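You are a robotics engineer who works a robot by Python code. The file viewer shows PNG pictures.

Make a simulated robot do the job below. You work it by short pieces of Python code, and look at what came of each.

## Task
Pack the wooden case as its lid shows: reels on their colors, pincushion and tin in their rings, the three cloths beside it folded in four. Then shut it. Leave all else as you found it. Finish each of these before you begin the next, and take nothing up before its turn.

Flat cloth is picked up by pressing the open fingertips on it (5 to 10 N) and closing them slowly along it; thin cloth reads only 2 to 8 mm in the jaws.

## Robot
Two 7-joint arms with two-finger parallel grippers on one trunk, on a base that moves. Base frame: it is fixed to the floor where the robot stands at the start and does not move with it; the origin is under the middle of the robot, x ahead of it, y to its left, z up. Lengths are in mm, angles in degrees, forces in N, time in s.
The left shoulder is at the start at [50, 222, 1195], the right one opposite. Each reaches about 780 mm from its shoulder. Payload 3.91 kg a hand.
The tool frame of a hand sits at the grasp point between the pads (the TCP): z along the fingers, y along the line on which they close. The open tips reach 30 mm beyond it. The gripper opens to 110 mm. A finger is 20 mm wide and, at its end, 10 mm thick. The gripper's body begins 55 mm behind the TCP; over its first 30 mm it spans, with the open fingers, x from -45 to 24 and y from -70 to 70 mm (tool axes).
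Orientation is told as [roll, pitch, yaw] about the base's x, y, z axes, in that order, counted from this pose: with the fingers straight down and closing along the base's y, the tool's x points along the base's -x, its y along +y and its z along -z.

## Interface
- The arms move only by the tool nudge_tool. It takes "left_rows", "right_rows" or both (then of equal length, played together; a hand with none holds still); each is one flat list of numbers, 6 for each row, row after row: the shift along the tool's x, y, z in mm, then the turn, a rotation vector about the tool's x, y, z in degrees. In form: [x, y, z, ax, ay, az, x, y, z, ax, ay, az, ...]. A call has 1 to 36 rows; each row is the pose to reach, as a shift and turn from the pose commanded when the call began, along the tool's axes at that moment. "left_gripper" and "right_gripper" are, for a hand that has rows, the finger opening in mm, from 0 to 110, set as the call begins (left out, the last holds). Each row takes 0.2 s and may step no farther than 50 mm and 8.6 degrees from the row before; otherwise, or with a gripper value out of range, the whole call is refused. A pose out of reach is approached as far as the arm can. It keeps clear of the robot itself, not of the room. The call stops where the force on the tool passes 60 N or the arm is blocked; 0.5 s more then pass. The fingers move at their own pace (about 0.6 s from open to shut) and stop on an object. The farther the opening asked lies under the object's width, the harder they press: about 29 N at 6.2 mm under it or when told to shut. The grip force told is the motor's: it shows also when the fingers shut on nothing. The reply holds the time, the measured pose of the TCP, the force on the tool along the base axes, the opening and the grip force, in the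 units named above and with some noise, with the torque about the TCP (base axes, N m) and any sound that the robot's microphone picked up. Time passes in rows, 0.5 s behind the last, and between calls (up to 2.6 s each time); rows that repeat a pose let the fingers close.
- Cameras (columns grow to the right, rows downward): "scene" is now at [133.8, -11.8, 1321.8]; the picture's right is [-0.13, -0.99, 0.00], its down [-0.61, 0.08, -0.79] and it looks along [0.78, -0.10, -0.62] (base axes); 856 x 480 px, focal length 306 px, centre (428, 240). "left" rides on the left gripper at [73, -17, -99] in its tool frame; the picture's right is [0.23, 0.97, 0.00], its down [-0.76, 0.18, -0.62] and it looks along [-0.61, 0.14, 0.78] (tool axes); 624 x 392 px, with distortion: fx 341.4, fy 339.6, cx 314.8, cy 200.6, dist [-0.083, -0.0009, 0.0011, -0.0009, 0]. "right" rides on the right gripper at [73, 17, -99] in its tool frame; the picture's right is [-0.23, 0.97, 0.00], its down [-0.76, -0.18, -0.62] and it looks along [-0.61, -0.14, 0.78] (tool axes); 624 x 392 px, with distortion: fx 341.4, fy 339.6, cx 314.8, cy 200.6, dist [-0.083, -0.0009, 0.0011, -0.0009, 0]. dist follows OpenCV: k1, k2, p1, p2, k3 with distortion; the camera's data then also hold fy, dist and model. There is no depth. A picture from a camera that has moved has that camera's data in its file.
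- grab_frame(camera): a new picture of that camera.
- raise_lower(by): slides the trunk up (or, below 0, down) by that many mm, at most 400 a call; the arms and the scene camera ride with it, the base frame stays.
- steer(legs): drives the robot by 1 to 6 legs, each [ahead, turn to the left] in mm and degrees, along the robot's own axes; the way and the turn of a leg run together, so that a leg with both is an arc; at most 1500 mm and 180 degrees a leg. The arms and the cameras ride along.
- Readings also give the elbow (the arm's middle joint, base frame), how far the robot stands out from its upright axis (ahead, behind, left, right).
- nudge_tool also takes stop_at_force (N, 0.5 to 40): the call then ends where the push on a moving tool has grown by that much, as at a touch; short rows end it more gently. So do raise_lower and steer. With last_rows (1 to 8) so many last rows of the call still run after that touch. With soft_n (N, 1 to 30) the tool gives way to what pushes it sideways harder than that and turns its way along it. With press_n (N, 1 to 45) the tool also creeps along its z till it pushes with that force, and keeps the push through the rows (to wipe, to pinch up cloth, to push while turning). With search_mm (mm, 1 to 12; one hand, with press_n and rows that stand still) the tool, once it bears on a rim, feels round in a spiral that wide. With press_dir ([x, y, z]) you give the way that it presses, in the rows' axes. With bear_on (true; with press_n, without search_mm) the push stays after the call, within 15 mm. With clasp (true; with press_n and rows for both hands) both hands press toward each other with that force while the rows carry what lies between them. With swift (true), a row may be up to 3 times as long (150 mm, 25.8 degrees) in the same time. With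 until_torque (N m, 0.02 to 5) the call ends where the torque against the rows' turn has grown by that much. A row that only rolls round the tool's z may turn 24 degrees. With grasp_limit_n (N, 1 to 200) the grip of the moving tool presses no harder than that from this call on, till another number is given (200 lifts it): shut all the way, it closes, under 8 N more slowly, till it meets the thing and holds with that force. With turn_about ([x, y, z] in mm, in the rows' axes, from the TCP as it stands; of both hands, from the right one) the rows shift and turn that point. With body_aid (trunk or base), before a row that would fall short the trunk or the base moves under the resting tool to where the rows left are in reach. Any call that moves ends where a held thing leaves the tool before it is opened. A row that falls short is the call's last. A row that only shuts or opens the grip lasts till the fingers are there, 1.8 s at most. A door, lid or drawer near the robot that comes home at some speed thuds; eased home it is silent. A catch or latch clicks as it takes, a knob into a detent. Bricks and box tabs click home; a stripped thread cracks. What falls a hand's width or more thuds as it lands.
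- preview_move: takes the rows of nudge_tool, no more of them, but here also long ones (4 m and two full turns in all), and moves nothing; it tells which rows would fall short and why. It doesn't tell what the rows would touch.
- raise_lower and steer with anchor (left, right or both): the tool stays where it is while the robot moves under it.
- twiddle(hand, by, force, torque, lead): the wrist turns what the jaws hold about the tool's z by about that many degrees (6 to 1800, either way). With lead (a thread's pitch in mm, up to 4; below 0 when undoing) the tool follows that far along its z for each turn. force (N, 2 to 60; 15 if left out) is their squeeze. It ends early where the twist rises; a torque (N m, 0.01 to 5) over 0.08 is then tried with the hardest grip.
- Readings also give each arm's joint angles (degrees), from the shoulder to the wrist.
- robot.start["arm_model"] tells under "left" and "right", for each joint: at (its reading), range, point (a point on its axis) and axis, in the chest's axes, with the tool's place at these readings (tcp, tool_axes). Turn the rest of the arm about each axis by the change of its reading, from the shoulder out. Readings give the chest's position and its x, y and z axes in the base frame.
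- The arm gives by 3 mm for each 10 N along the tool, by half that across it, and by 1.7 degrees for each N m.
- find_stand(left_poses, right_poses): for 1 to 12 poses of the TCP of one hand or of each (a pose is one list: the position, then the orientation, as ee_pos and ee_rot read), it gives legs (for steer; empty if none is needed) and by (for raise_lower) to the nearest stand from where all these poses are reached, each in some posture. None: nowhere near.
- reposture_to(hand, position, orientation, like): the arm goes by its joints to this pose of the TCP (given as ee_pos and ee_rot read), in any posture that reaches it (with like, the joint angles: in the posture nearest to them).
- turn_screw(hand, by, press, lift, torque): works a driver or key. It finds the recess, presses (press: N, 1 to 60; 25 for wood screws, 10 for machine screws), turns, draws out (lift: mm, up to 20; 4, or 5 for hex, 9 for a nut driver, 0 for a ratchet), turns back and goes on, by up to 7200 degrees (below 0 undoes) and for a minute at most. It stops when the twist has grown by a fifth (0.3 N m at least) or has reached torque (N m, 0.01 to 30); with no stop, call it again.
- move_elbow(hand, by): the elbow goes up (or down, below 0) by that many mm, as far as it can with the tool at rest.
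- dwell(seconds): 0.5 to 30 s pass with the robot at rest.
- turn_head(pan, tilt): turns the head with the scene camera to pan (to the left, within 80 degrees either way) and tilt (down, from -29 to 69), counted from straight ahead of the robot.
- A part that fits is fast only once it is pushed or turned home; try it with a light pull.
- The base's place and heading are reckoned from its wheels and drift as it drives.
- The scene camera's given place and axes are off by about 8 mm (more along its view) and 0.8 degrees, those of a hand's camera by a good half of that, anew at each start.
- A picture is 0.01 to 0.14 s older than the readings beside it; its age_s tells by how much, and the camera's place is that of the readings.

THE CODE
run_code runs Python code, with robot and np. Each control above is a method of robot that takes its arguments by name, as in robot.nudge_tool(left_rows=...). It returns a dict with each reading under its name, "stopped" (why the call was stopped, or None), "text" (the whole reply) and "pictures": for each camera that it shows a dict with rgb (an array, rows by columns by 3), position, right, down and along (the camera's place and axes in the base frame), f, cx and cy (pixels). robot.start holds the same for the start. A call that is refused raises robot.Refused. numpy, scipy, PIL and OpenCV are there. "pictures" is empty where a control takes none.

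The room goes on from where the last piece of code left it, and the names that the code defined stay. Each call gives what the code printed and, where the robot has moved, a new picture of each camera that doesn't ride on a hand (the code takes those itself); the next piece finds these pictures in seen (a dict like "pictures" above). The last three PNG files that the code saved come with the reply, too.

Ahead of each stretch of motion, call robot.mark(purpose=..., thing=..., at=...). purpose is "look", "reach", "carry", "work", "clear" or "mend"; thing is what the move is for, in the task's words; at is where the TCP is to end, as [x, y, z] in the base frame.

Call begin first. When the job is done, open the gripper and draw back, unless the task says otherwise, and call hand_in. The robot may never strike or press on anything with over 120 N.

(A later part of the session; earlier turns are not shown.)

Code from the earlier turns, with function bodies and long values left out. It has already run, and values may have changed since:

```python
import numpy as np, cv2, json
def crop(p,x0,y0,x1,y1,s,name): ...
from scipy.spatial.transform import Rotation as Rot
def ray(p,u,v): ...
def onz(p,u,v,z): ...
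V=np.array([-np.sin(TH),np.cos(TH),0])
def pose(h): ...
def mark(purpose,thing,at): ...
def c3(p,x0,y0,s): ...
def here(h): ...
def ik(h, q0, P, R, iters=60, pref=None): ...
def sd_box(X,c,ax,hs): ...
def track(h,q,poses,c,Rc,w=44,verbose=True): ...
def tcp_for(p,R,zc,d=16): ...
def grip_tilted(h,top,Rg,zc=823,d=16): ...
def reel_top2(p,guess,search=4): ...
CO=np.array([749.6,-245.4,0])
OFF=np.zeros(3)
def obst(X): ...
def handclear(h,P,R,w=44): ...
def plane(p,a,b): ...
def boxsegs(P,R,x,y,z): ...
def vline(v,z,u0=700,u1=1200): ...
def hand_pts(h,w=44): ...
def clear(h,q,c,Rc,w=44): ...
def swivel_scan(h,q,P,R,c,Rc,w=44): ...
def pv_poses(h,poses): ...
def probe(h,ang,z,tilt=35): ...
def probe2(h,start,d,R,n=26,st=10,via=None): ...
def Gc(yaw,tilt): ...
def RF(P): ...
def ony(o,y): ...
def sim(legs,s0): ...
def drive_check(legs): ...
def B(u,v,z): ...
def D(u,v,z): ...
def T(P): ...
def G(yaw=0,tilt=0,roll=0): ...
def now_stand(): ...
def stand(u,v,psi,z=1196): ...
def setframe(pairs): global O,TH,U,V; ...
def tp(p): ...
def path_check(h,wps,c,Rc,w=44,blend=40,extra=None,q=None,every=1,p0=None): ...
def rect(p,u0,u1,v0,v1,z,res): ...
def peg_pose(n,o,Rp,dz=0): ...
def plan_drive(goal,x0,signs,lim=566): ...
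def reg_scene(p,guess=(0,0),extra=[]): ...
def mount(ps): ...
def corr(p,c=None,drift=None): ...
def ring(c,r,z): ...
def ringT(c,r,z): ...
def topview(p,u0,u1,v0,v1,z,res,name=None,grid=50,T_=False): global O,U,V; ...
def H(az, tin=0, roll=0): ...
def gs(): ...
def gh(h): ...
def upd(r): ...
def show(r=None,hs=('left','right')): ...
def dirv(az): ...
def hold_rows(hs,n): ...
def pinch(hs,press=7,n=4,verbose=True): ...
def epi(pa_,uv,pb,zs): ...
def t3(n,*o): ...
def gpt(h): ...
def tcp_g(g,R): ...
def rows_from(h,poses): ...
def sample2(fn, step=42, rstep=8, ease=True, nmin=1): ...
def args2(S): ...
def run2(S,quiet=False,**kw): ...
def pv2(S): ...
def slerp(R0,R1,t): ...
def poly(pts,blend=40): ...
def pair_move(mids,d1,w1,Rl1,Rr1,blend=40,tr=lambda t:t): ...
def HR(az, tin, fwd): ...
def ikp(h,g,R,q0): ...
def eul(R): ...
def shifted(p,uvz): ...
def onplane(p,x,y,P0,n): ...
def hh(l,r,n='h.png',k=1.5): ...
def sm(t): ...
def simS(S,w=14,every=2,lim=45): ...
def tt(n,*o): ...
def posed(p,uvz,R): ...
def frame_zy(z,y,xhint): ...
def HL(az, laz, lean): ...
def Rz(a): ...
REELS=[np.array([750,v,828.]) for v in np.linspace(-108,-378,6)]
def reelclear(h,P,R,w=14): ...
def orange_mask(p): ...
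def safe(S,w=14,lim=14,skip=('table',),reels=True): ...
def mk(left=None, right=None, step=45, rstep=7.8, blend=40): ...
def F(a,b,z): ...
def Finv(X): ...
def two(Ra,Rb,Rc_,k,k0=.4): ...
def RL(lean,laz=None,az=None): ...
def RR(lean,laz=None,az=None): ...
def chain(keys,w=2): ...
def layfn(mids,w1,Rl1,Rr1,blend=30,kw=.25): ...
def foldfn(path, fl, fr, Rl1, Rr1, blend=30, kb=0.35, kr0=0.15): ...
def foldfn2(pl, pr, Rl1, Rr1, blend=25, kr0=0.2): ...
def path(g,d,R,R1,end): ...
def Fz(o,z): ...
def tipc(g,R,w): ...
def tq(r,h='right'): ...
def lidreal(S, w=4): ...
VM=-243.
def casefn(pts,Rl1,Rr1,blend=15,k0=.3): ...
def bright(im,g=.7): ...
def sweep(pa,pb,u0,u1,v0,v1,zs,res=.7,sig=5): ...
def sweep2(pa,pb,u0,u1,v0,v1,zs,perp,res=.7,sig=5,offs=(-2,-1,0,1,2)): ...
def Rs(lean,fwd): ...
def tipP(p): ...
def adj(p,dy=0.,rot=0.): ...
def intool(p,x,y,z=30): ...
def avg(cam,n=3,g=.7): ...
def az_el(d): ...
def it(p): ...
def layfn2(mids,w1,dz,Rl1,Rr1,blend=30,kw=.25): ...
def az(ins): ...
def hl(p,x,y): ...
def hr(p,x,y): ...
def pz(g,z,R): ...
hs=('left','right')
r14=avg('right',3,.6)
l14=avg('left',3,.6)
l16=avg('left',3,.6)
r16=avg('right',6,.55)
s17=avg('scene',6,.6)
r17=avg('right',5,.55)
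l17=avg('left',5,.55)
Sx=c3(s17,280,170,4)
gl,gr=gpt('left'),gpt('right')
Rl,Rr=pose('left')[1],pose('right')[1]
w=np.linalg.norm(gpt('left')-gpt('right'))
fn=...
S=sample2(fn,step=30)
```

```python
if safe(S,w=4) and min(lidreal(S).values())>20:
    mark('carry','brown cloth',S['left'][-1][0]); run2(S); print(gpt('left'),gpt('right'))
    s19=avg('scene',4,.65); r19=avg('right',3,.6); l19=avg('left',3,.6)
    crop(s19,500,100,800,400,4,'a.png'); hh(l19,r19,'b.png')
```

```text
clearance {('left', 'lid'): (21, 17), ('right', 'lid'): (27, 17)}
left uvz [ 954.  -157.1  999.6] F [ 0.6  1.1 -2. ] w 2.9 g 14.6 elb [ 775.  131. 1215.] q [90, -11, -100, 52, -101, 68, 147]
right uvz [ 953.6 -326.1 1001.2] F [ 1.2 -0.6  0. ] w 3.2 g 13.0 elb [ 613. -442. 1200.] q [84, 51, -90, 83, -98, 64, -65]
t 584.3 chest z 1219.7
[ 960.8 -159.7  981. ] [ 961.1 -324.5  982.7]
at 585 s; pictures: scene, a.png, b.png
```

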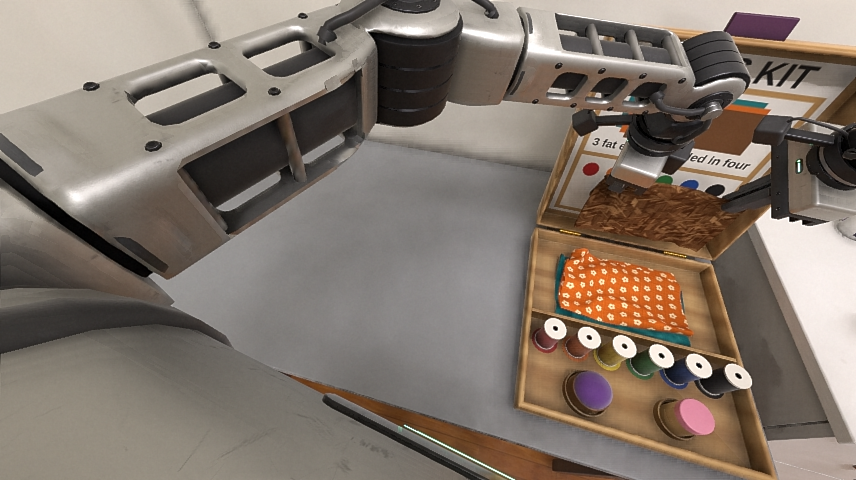

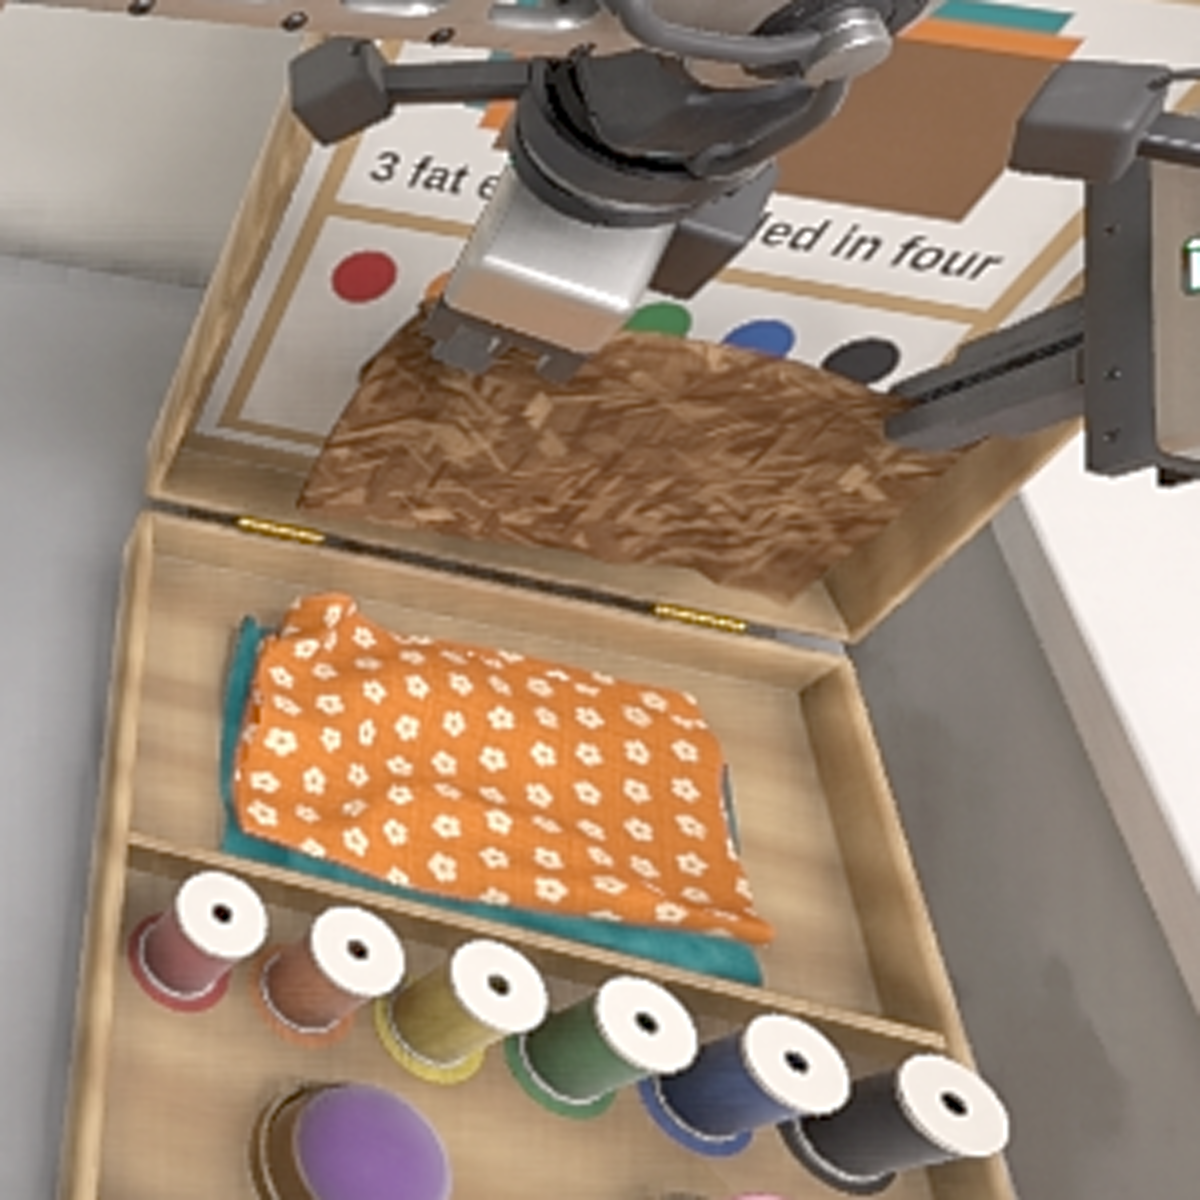

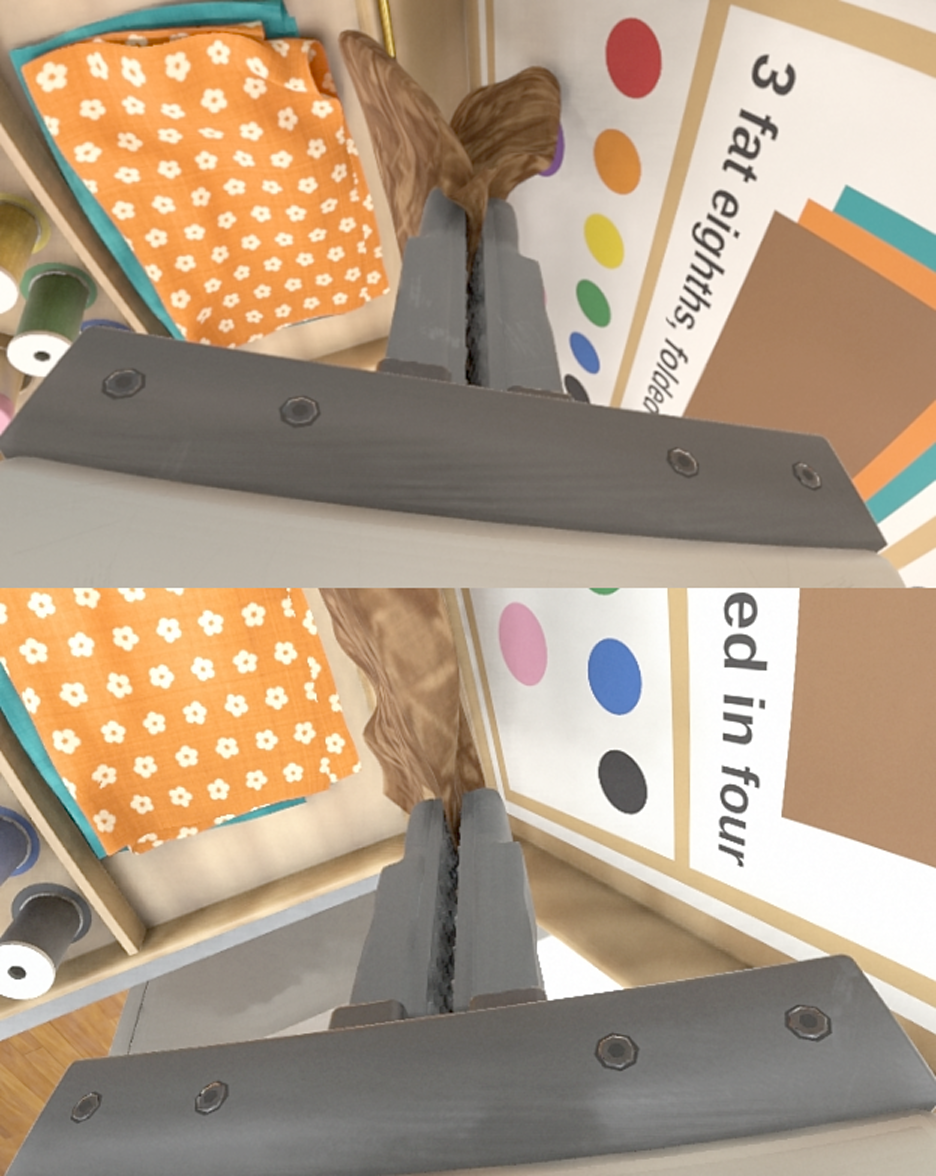

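```python
Sx=c3(s19,500,100,4)
tt('near half L',Sx(298,505),hl(l19,343,38))
tt('near half R',Sx(790,603),hr(r19,386,797))
tt('near half R2',Sx(690,565),hr(r19,363,735))
tt('far half L',Sx(360,372),hl(l19,553,75))
tt('orange FL',Sx(335,598),hl(l19,318,42)); tt('orange NL',Sx(240,828),hl(l19,23,66))
tt('orange FR',Sx(692,695),hl(l19,388,289),hr(r19,360,772)); tt('orange NR',Sx(772,938),hr(r19,108,852))
tt('flower a',Sx(280,741),hl(l19,177,66)); tt('flower b',Sx(263,813),hl(l19,52,75))
tt('teal FL',Sx(246,614),hl(l19,283,2)); tt('teal NL',Sx(222,850),hl(l19,14,51))
tt('hinge L',Sx(322,538),hl(l19,392,57))
```

```text
near half L [ 951.6 -133.6  871.9] [1.3, 1.3]
near half R [ 956.3 -348.   867.3] [0.2, 0.2]
near half R2 [ 958.2 -309.2  874.3] [6.7, 6.7]
far half L [1037.1 -160.4  884.2] [2.3, 2.3]
orange FL [ 944.1 -160.6  817.8] [9.2, 9.2]
orange NL [ 813.1 -132.6  804.8] [1.0, 1.0]
orange FR [ 953.4 -354.6  787.8] [1.9, 2.5, 2.1]
orange NR [ 813.5 -341.2  820.2] [0.4, 0.4]
flower a [ 874.3 -155.8  787.7] [0.6, 0.6]
flower b [ 823.  -141.1  805.6] [0.2, 0.2]
teal FL [ 934.6 -133.2  803. ] [0.6, 0.6]
teal NL [ 807.2 -128.7  791.2] [0.3, 0.3]
hinge L [ 979.4 -164.   821. ] [0.5, 0.5]
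at 585 s; pictures: none, as the robot has not moved
```

```python
VM=-241.
pts=[(980,958),(978,936),(961,912),(922,882),(875,850),(843,832),(829,827)]
S=sample2(casefn(pts,HR(72,-6,12),HR(90,5,12)),step=16)
simS(S,4,3); print(pv2(S),safe(S,w=4,skip=('table','lid','case')),lidreal(S))
```

```text
left 0 [959, -157, 993] [89, -11, -100, 50, -101, 68, 146] 0.0 {'lid': (16, 101)}
left 3 [968, -156, 949] [84, -14, -102, 44, -103, 63, 143] 0.0 {'lid': (1, 86)}
left 6 [935, -156, 915] [81, -12, -105, 51, -106, 62, 151] 0.0 {'lid': (26, 109)}
left 9 [897, -156, 887] [79, -11, -107, 56, -106, 63, 155] 0.0 {'case': (36, 215)}
left 12 [857, -157, 861] [76, -12, -108, 60, -106, 63, 158] 0.0 {'case': (11, 192)}
left 15 [825, -157, 847] [75, -12, -110, 65, -108, 63, 164] 0.0 {'case': (-3, 178)}
right 0 [959, -326, 994] [84, 50, -90, 81, -98, 63, -66] 0.0 {'lid': (21, 111)}
right 3 [967, -325, 951] [80, 47, -91, 76, -99, 58, -67] 0.0 {'lid': (6, 96)}
right 6 [935, -325, 917] [76, 51, -93, 83, -103, 54, -63] 0.0 {'lid': (33, 119)}
right 9 [896, -325, 888] [74, 54, -95, 88, -104, 54, -61] 0.0 {'case': (37, 215)}
right 12 [856, -325, 862] [71, 57, -97, 92, -105, 54, -59] 0.0 {'case': (11, 192)}
right 15 [825, -325, 846] [69, 61, -98, 97, -107, 52, -56] 0.0 {'case': (-4, 177)}
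16 rows: every row is in reach
clearance {('left', 'lid'): (0, 2), ('left', 'case'): (-3, 15), ('left', 'table'): (35, 15), ('left', 'reels'): (37, 15), ('right', 'lid'): (4, 2), ('right', 'case'): (-4, 15), ('right', 'table'): (34, 15), ('right', 'reels'): (39, 15)}
True True {'left': 35.6, 'right': 37.0}
at 586 s; pictures: scene
```

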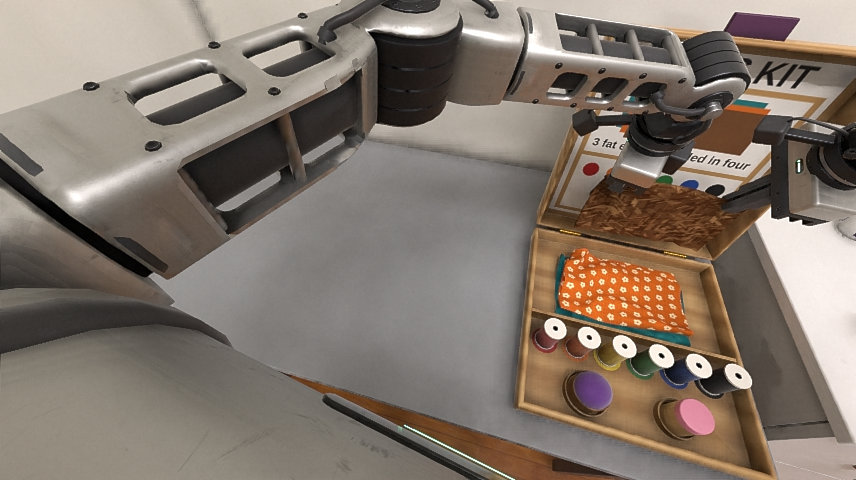

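```python
mark('carry','brown cloth',S['left'][-1][0]); run2(S); print(gpt('left'),gpt('right'))
s20=avg('scene',4,.65); r20=avg('right',3,.6); l20=avg('left',3,.6)
crop(s20,500,150,800,400,4,'a.png'); hh(l20,r20,'b.png')
```

```text
left uvz [ 825.1 -156.6  847.8] F [ 1.6  1.7 -0.7] w 2.9 g 14.9 elb [ 762.  131. 1136.] q [74, -11, -109, 65, -108, 64, 164]
right uvz [ 824.6 -324.5  846.8] F [ 0.6  1.  -0.3] w 3.2 g 12.6 elb [ 558. -467. 1159.] q [69, 61, -99, 97, -107, 52, -56]
t 589.2 chest z 1219.7
[ 828.5 -158.6  828.2] [ 828.7 -322.7  827.3]
at 589 s; pictures: scene, a.png, b.png
```

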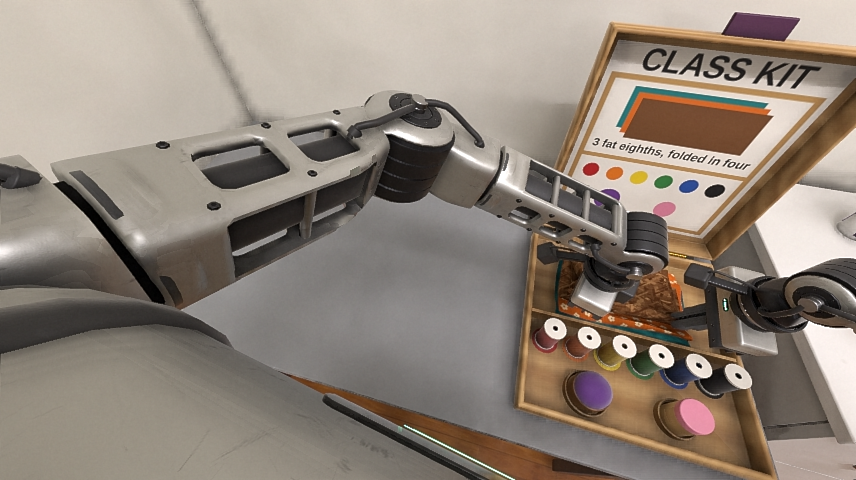

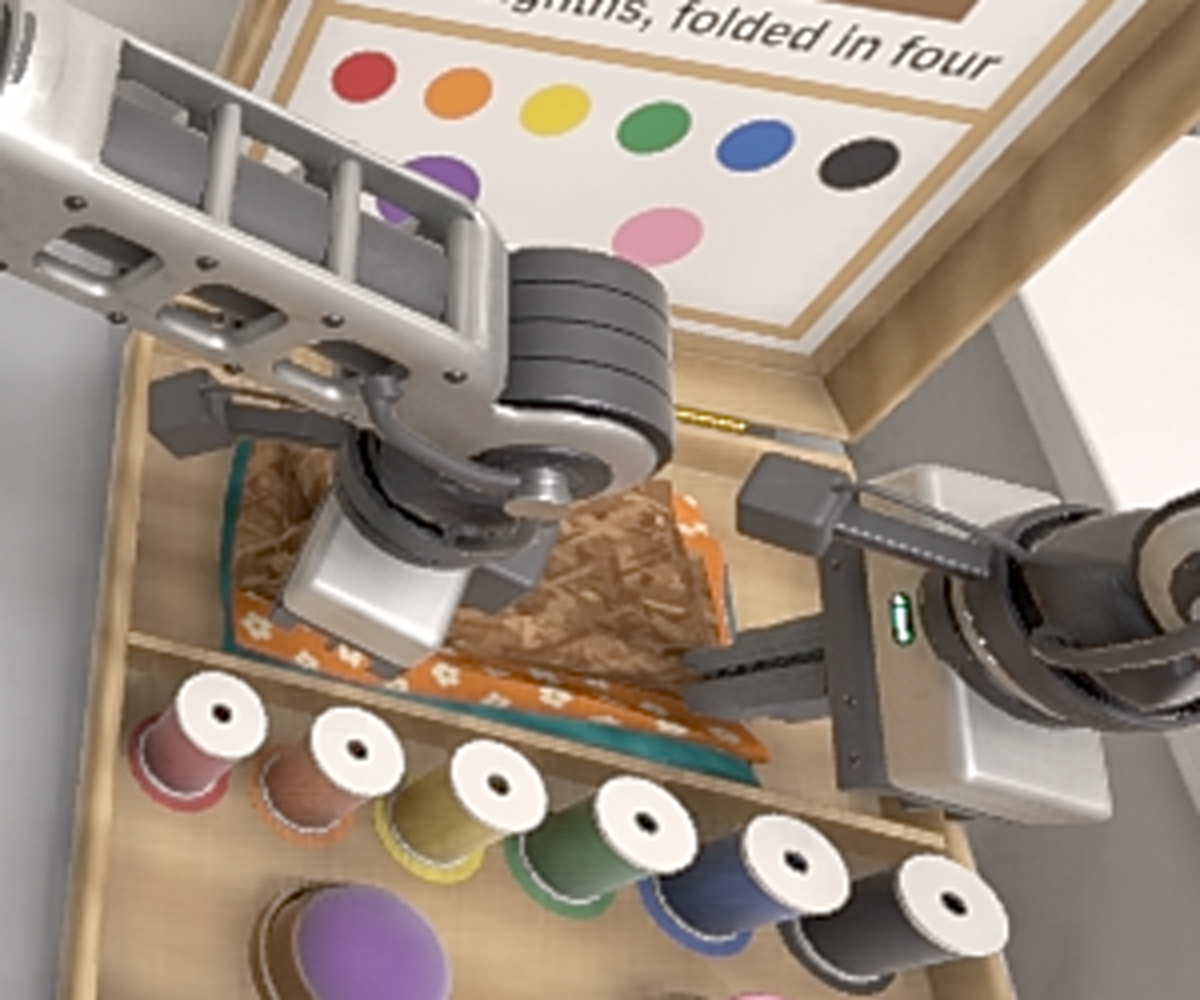

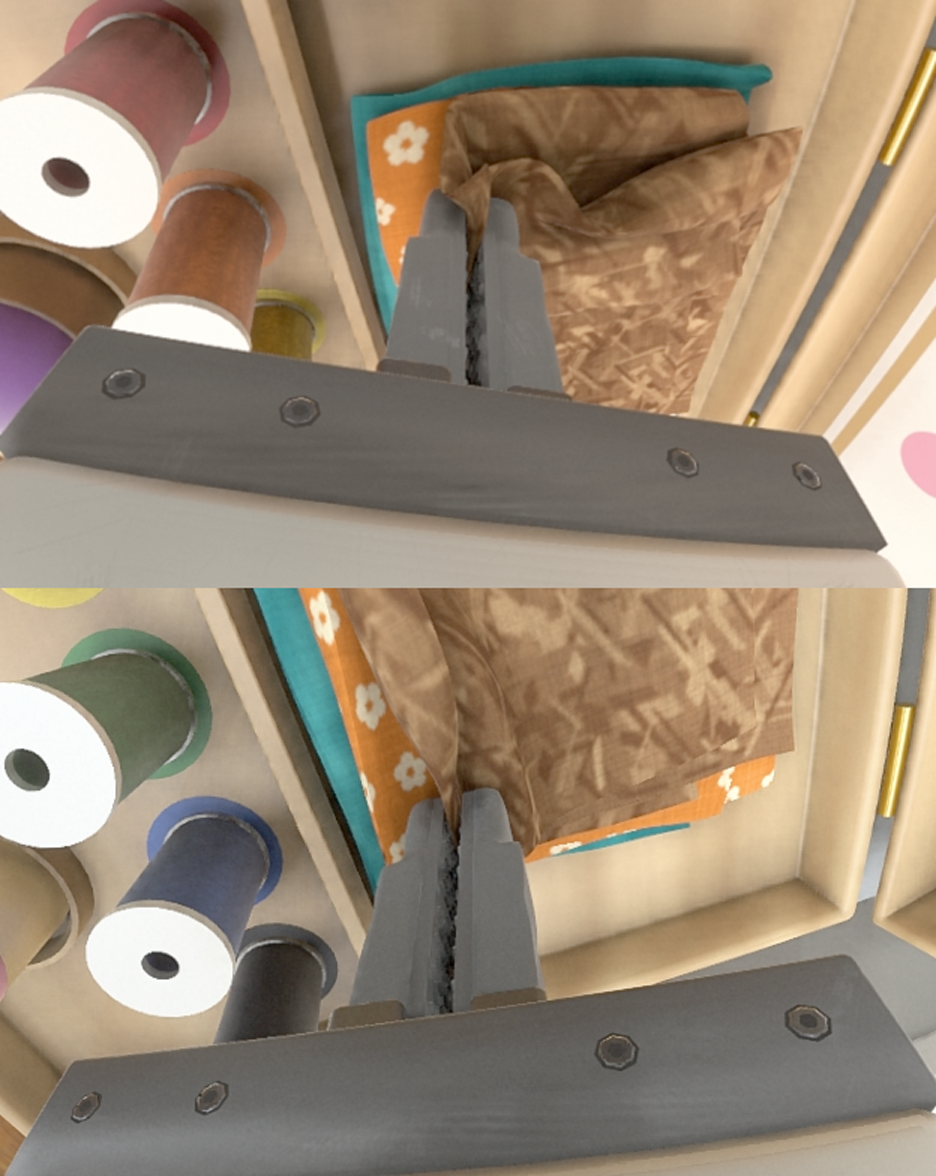

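```python
Sx=c3(s20,500,150,4)
for z in(805,815,825,835): print(z,'top FL',T(onz(*hl(l20,800,128),z)).round(),'low FL',T(onz(*hl(l20,742,92),z)).round(),'FR',T(onz(*hr(r20,793,750),z)).round())
tt('FR',Sx(668,482),hr(r20,793,750))
tt('low FL',Sx(252,440),hl(l20,742,92))
crop(l20,220,20,560,290,3.5,'a.png'); crop(r20,220,0,560,220,3.5,'b.png')
```

```text
805 top FL [ 947. -154.  805.] low FL [ 921. -138.  805.] FR [ 947. -336.  805.]
815 top FL [ 938. -148.  815.] low FL [ 913. -133.  815.] FR [ 938. -330.  815.]
825 top FL [ 928. -142.  825.] low FL [ 905. -128.  825.] FR [ 930. -325.  825.]
835 top FL [ 918. -136.  835.] low FL [ 898. -123.  835.] FR [ 921. -320.  835.]
FR [ 960.4 -344.3  788.3] [0.1, 0.1]
low FL [ 906.2 -129.5  822.3] [1.0, 1.0]
at 589 s; pictures: a.png, b.png
```

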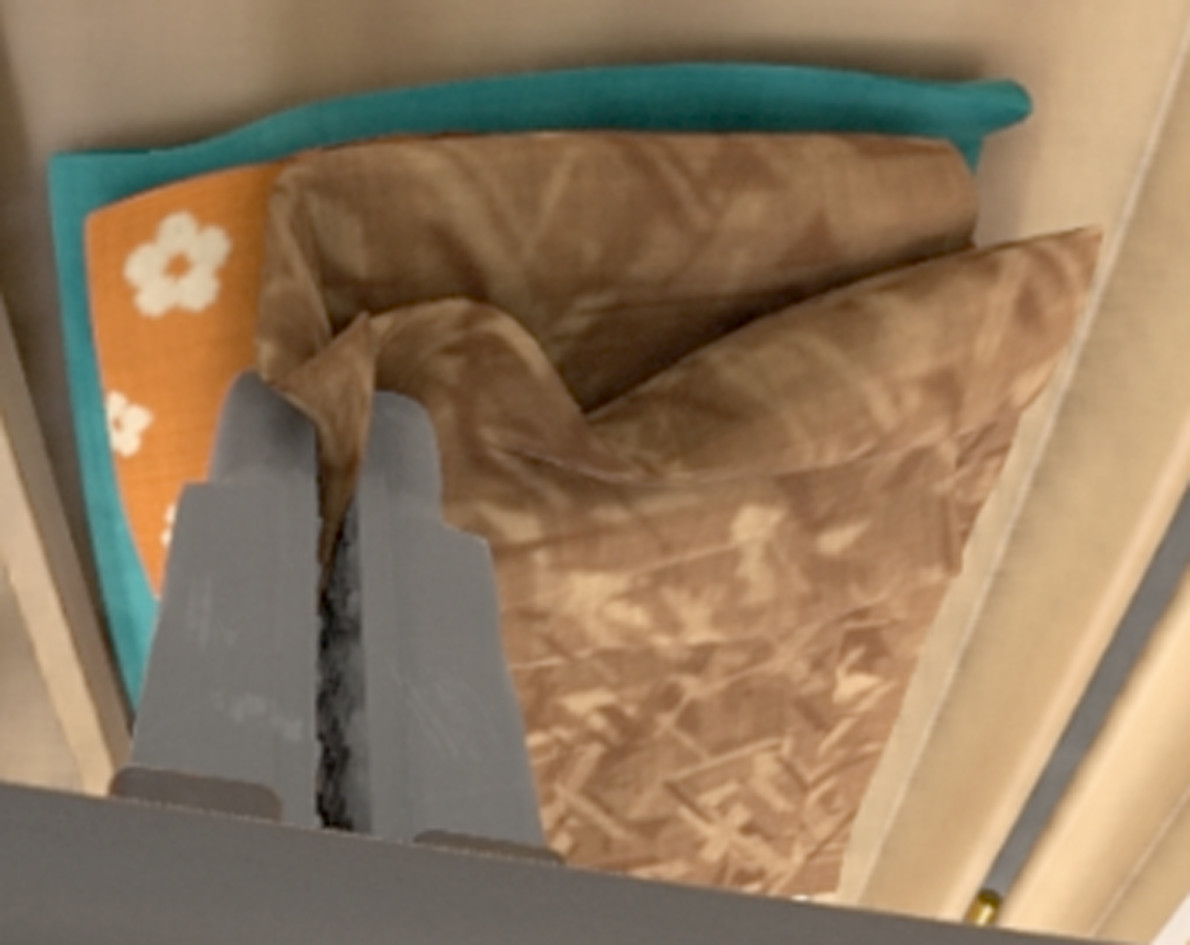

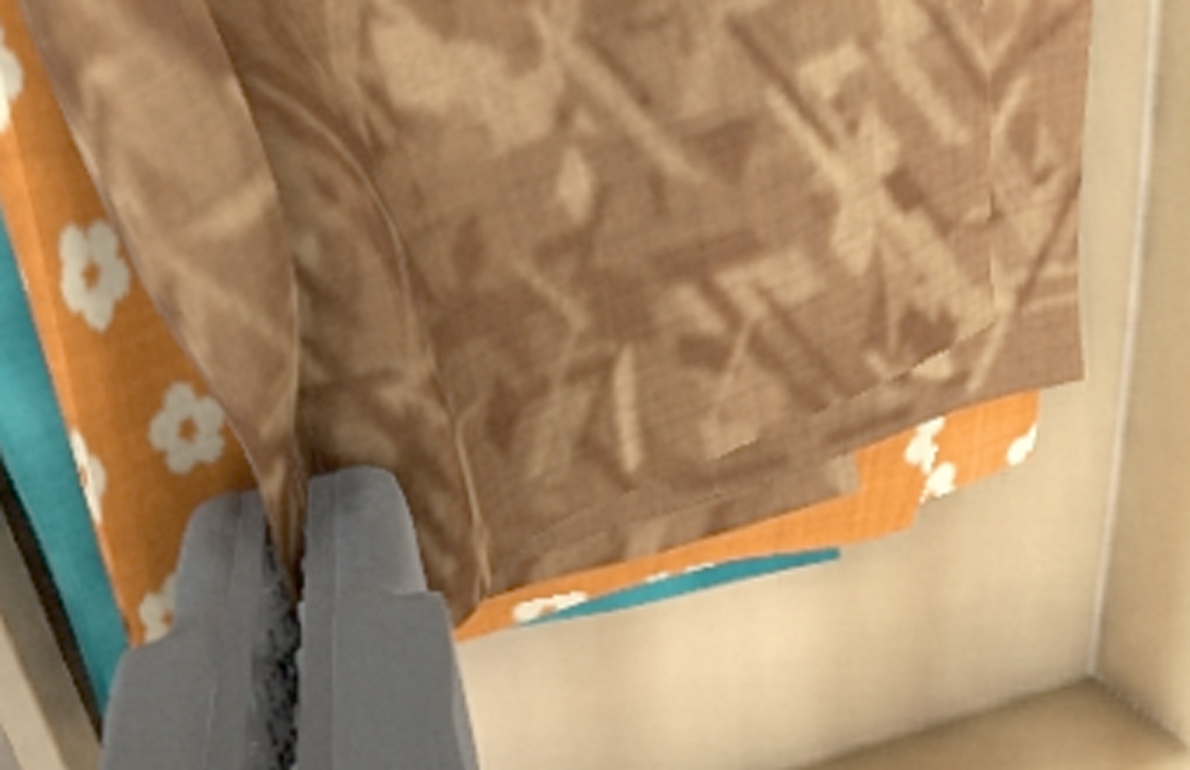

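```python
Rc_=c3(r20,220,0,3.5)
for n,p,z in(('upper outer',(995,322),793),('upper inner',(1083,378),789),('lower',(857,490),793),('orange1',(1037,455),789),('orange2',(912,528),790),('teal',(838,555),788)): print(n,T(onz(*Rc_(*p),z)).round(1))
def plane(o1,o2):
    o,d1=ray(*o1); _,d2=ray(*o2); n=np.cross(d1,d2); return n/np.linalg.norm(n),o
pls=[plane(Sx(200,655),Sx(900,828)),plane(hl(l20,252,5),hl(l20,372,355)),plane(hr(r20,210,595),hr(r20,352,920))]
for v in(-150,-320):
    o0=B(0,v,0); eu=B(1,v,0)-o0; ez=np.array([0,0,1.])
    A=np.array([[n@eu,n@ez] for n,o in pls]); b=np.array([n@(o-o0) for n,o in pls]); x=np.linalg.lstsq(A,b,rcond=None)[0]; print('divider top',v,x,(A@x-b))
print(REELS)
tt('orange flower near right hand',hr(r20,408,770),Sx(665,712)); tt('orange flower 2',hr(r20,370,705),Sx(553,693))
```

```text
upper outer [ 940.5 -328.6  793. ]
upper inner [ 960.3 -344.   789. ]
lower [ 917.2 -349.8  793. ]
orange1 [ 952.6 -355.4  789. ]
orange2 [ 928.9 -361.4  790. ]
teal [ 916.6 -363.6  788. ]
divider top -150 [790.3 814.3] [ 0.  -0.1  0.1]
divider top -320 [790.2 814.3] [-0.   0.5 -0.5]
[array([ 750., -108.,  828.]), array([ 750., -162.,  828.]), array([ 750., -216.,  828.]), array([ 750., -270.,  828.]), array([ 750., -324.,  828.]), array([ 750., -378.,  828.])]
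orange flower near right hand [ 819.8 -306.2  809.9] [1.4, 1.4]
orange flower 2 [ 820.4 -280.2  793.3] [9.2, 9.2]
at 589 s; pictures: none, as the robot has not moved
```

```python
G0={h:gpt(h) for h in hs}; R0={h:pose(h)[1] for h in hs}
def rel(offs):
    S={}
    for h in hs:
        S[h]=[]
        for du,dz,tl in offs:
            R=Rot.from_rotvec(V*np.radians(tl)).as_matrix()@R0[h]; S[h].append((tcp_g(G0[h]+[du,0,dz],R),R))
    return S
S=rel([(0,0,0),(0,0,0),(-3,1,1),(-7,1.5,2.5),(-11,2,4),(-14,2,5)])
print(T(S['right'][-1][0]),T(pose('right')[0]))
if pv2(S) and safe(S,w=18,skip=('table','lid','case'),lim=10):
    mark('clear','brown cloth',S['left'][-1][0]); run2(S,left_gripper=18.,right_gripper=18.); print(gpt('left'),gpt('right'))
    s21=avg('scene',4,.65); r21=avg('right',3,.6); l21=avg('left',3,.6)
    crop(l21,200,0,600,290,3,'a.png'); crop(r21,200,0,600,240,3,'b.png')
```

```text
[ 812.3 -324.5  849.1] [ 824.6 -324.5  846.8]
6 rows: every row is in reach
clearance {('left', 'case'): (-3, 0), ('left', 'table'): (35, 0), ('left', 'reels'): (18, 5), ('right', 'case'): (-5, 0), ('right', 'table'): (33, 0), ('right', 'reels'): (20, 5)}
left uvz [ 813.8 -156.2  849.5] F [ 0.1  1.2 -0.9] w 17.9 g 0.1 elb [ 762.  132. 1137.] q [74, -11, -108, 65, -103, 64, 161]
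right uvz [ 812.2 -324.   849.6] F [ 0.8  0.7 -0.4] w 18.2 g 0.0 elb [ 560. -466. 1162.] q [70, 60, -99, 97, -103, 57, -58]
t 591.0 chest z 1220.5
[ 815.5 -158.2  829.7] [ 814.6 -322.2  829.8]
at 591 s; pictures: scene, a.png, b.png
```

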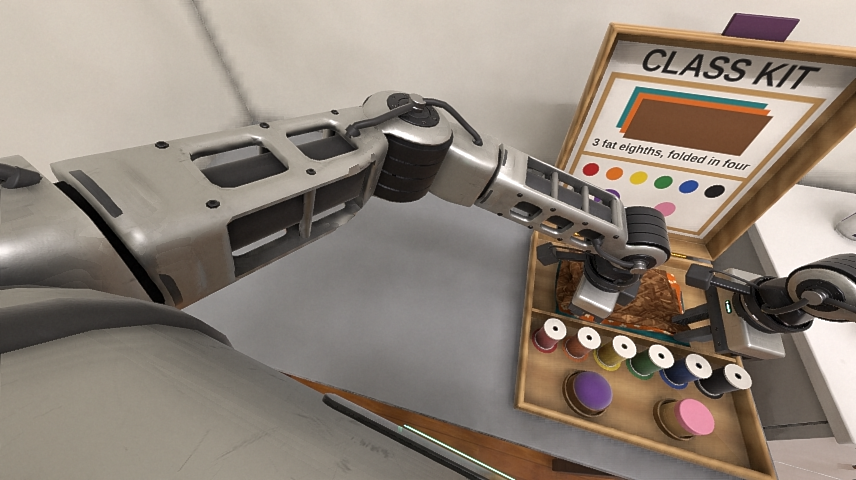

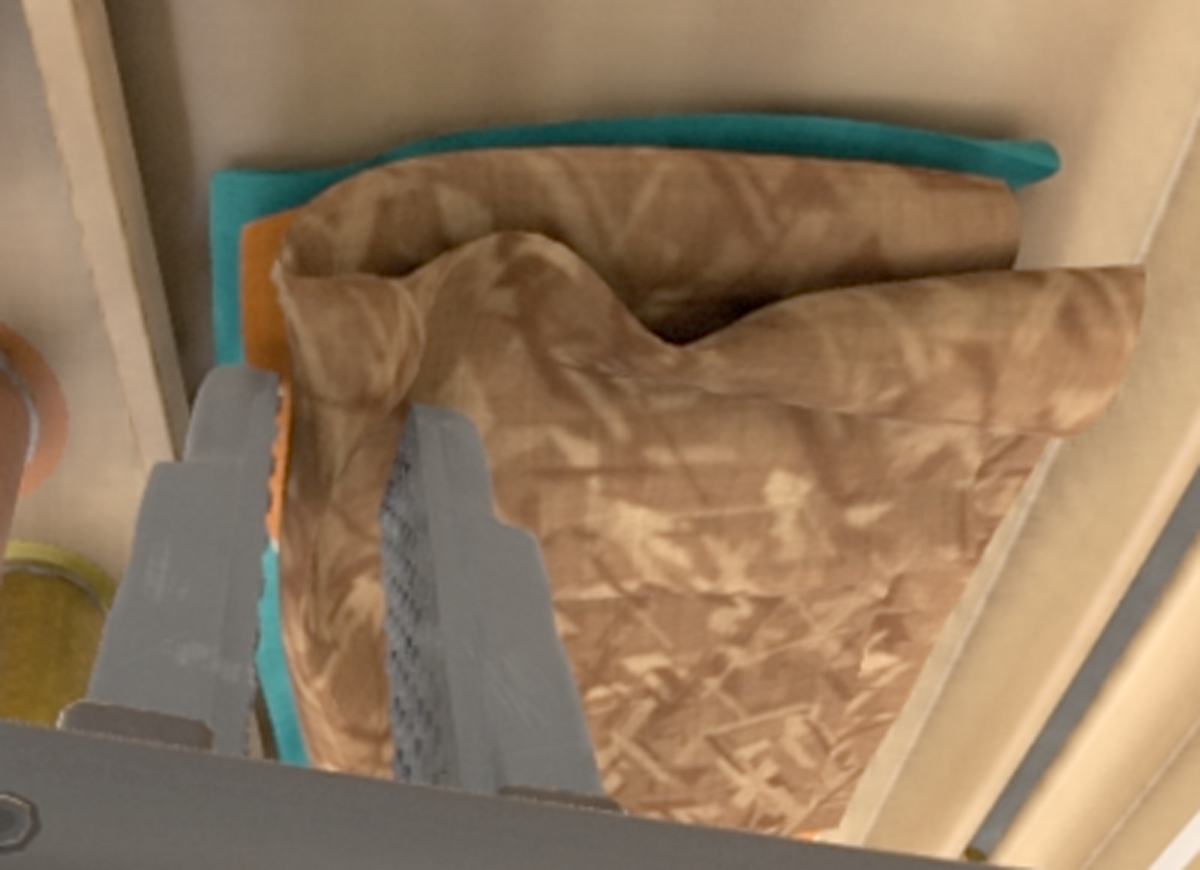

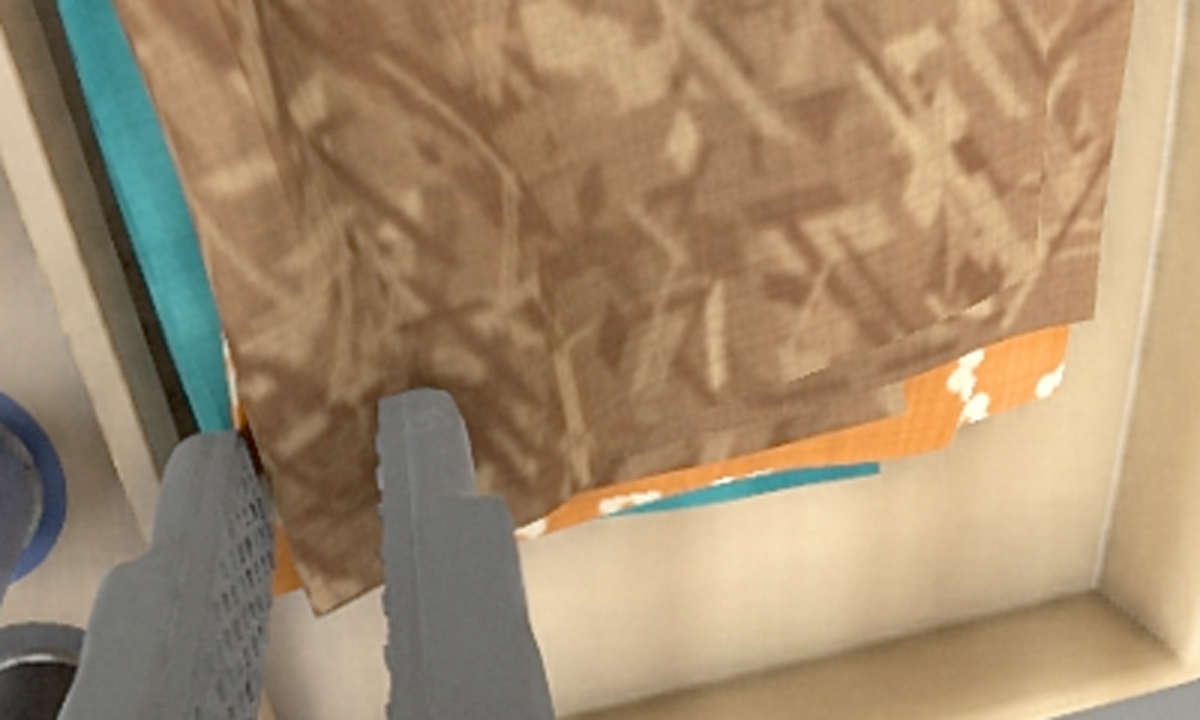

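```python
crop(s21,620,240,740,360,9,'a.png'); crop(r21,0,0,624,392,2,'b.png')
Rc_=c3(r21,200,0,3)
for n,p,z in(('upper outer',(1035,280),793),('upper inner',(1093,320),789),('lower',(905,414),793)): print(n,T(onz(*Rc_(*p),z)).round(1))
print([T(onz(*Rc_(318,612),z)).round(1) for z in(815,825,835)])
```

```text
upper outer [ 941.6 -330.2  793. ]
upper inner [ 957.6 -342.3  789. ]
lower [ 918.3 -350.1  793. ]
[array([ 808.6, -347.4,  815. ]), array([ 809.5, -341.1,  825. ]), array([ 810.4, -334.7,  835. ])]
at 591 s; pictures: a.png, b.png
```

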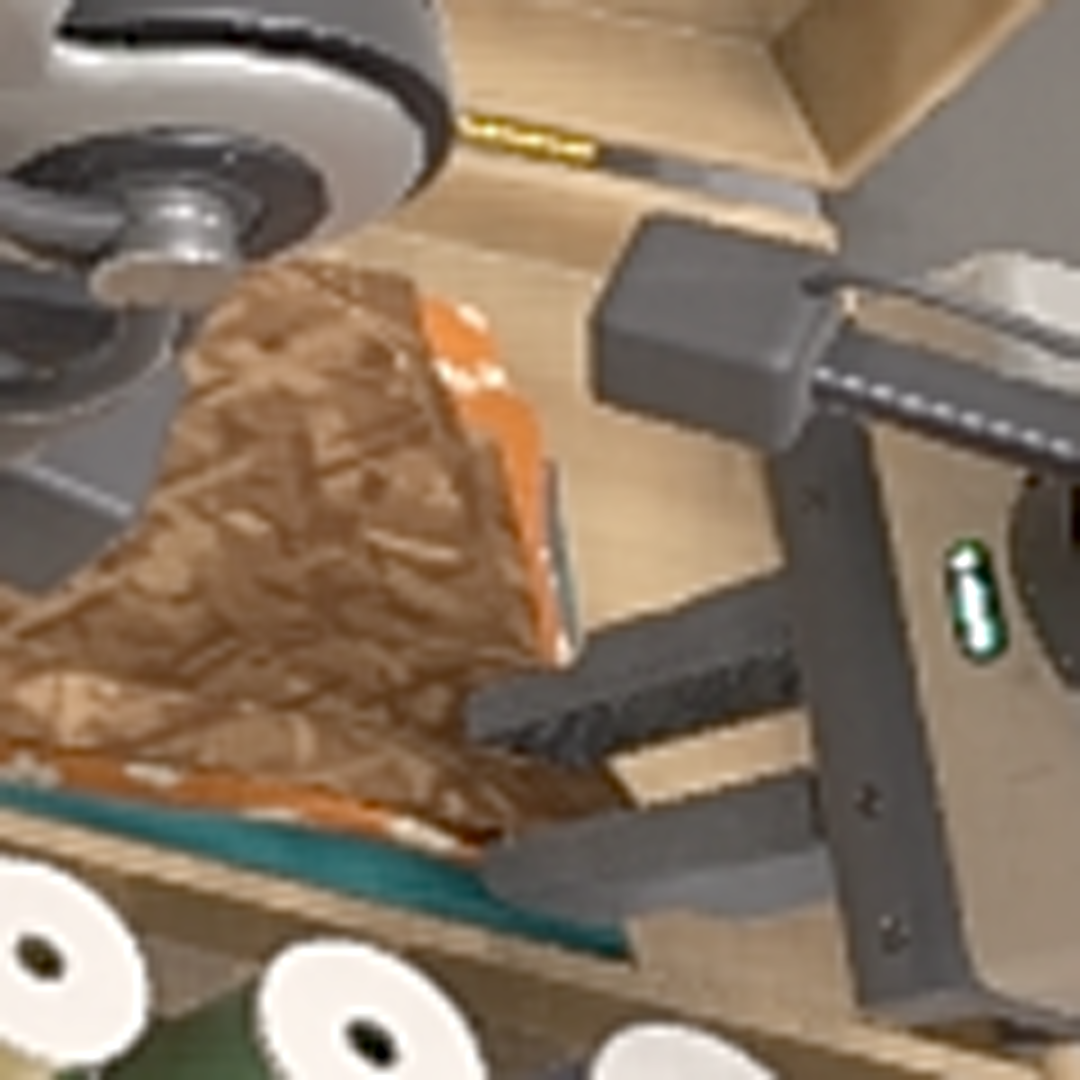

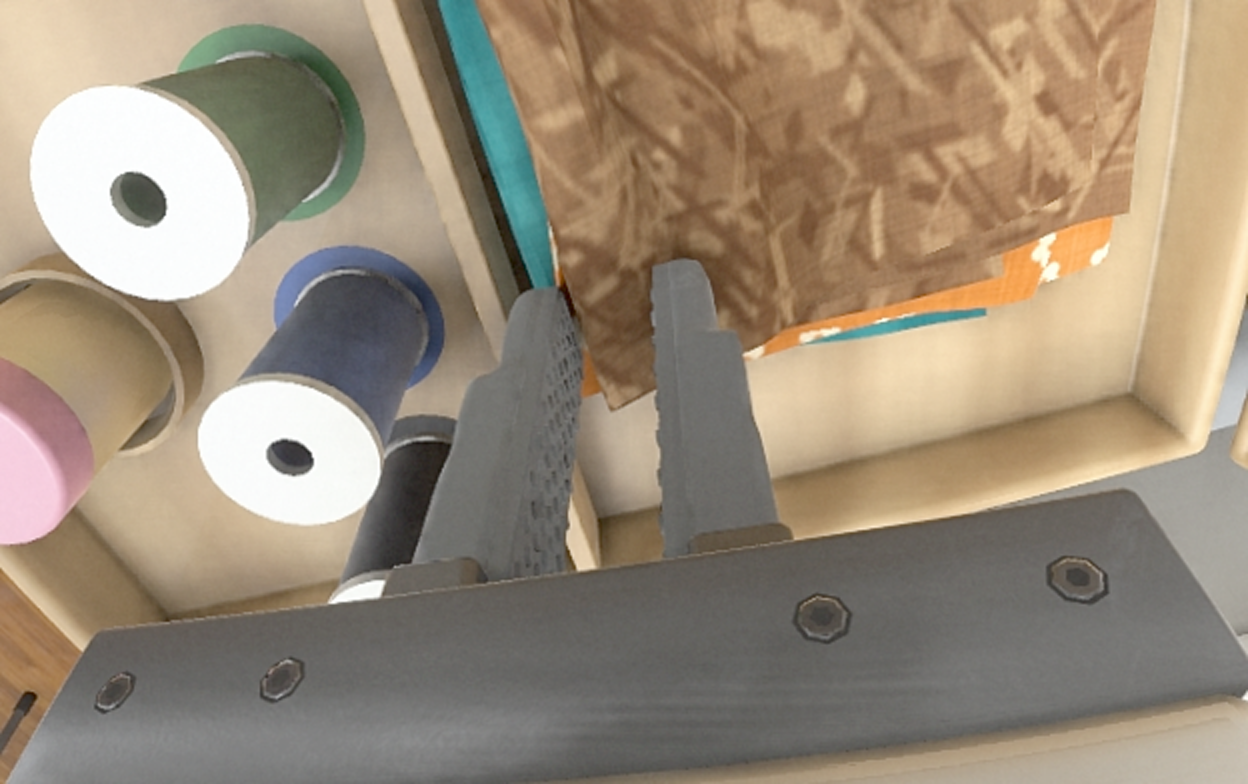

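```python
Sx=c3(s21,620,240,9); R2=c3(r21,0,0,2)
tt('strip',Sx(425,548),R2(876,222)); tt('diamond',Sx(262,520),R2(855,92)); tt('spot a',Sx(300,742),R2(570,112)); tt('spot b',Sx(440,775),R2(574,257)); tt('fold corner',Sx(615,770),R2(612,408)); tt('fold corner2',Sx(637,803),R2(612,408))
tt('spot c',Sx(440,775),R2(605,290))
for h in hs:
    P,R=pose(h); print(h,[T(P+R@np.array([0,y,30.])).round(1) for y in(-19,-9,9,19)])
```

```text
strip [ 878.7 -321.7  804.6] [0.3, 0.3]
diamond [ 876.8 -291.7  803.2] [0.4, 0.4]
spot a [ 817.2 -279.2  823.2] [0.2, 0.2]
spot b [ 812.3 -300.9  830.8] [2.2, 2.2]
fold corner [ 812.4 -321.1  849.2] [4.0, 4.0]
fold corner2 [ 811.4 -328.2  840.8] [2.5, 2.5]
spot c [ 816.7 -309.5  822.6] [4.8, 4.8]
left [array([ 798.4, -153.5,  817.6]), array([ 807.8, -156.5,  818.8]), array([ 824.9, -162. ,  820.8]), array([ 834.3, -165. ,  821.9])]
right [array([ 797. , -321.3,  817.6]), array([ 806.9, -321.3,  818.9]), array([ 824.8, -321.3,  821. ]), array([ 834.7, -321.3,  822.3])]
at 591 s; pictures: none, as the robot has not moved
```

```python
def fedge(h,u,z,tl,w=18):
    # pose with the far finger's inner tip edge at (u,z), tilted back by tl from the laying pose
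    R=Rot.from_rotvec(V*np.radians(tl)).as_matrix()@R0[h]; P,Rn=pose(h); v=T(P+Rn@np.array([0,w/2,30.]))[1]
    return (B(u,v,z)-R@np.array([0,w/2,30.]),R)
S={'left':[fedge('left',u,z,t) for u,z,t in((822,820.5,9),(817,820,14),(812,820,19),(810,820,22))],
   'right':[fedge('right',u,z,t) for u,z,t in((822,819,9),(817,817.5,14),(811.5,817,19),(809,817,22))]}
for h in hs:
    P,R=S[h][-1]; print(h,[T(P+R@np.array([0,y,zz])).round(1) for y,zz in((-19,30),(-9,30),(-24,10),(-24,0))])
ok=pv2(S); ok2=safe(S,w=18,skip=('table','lid','case'),lim=4); print(lidreal(S,18))
```

```text
left [array([ 783.8, -153.5,  824.8]), array([ 793.1, -156.5,  823.1]), array([ 783.3, -149.9,  845.1]), array([ 785.4, -148.9,  854.8])]
right [array([ 781.4, -321.1,  821.8]), array([ 791.3, -321.2,  820.1]), array([ 779.9, -322.8,  842.3]), array([ 781.6, -323.7,  852.1])]
4 rows: every row is in reach
clearance {('left', 'case'): (-1, 3), ('left', 'table'): (37, 3), ('left', 'reels'): (11, 3), ('right', 'case'): (-3, 2), ('right', 'table'): (35, 2), ('right', 'reels'): (12, 3)}
{'left': 112.8, 'right': 123.5}
at 591 s; pictures: scene
```

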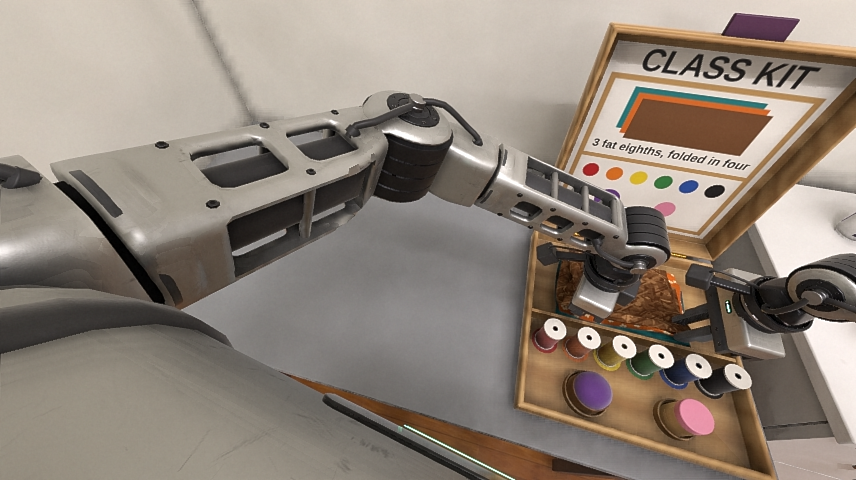

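```python
print('reel edge',T(onz(*R2(381,455),845)).round(1),T(onz(*R2(250,215),845)).round(1))
if ok and ok2:
    mark('work','brown cloth',S['left'][-1][0]); run2(S); print(gpt('left'),gpt('right'))
    s22=avg('scene',4,.65); r22=avg('right',3,.6); l22=avg('left',3,.6)
    crop(l22,200,0,624,290,3,'a.png'); crop(r22,200,0,624,260,3,'b.png'); crop(s22,530,220,750,370,5,'c.png')
```

```text
reel edge [ 766.3 -326.3  845. ] [ 765.5 -277.5  845. ]
left uvz [ 806.6 -157.4  850.9] F [-0.2  0.9 -0.7] w 17.9 g 0.1 elb [ 751.  120. 1120.] q [70, -13, -100, 50, -88, 72, 142]
right uvz [ 805.6 -324.6  847.7] F [-0.5  0.1  0.4] w 18.2 g 0.1 elb [ 597. -445. 1155.] q [72, 52, -99, 84, -90, 72, -65]
t 592.3 chest z 1220.5
[ 802.4 -159.4  831.5] [ 802.2 -322.8  828.1]
at 592 s; pictures: scene, a.png, b.png, c.png
```

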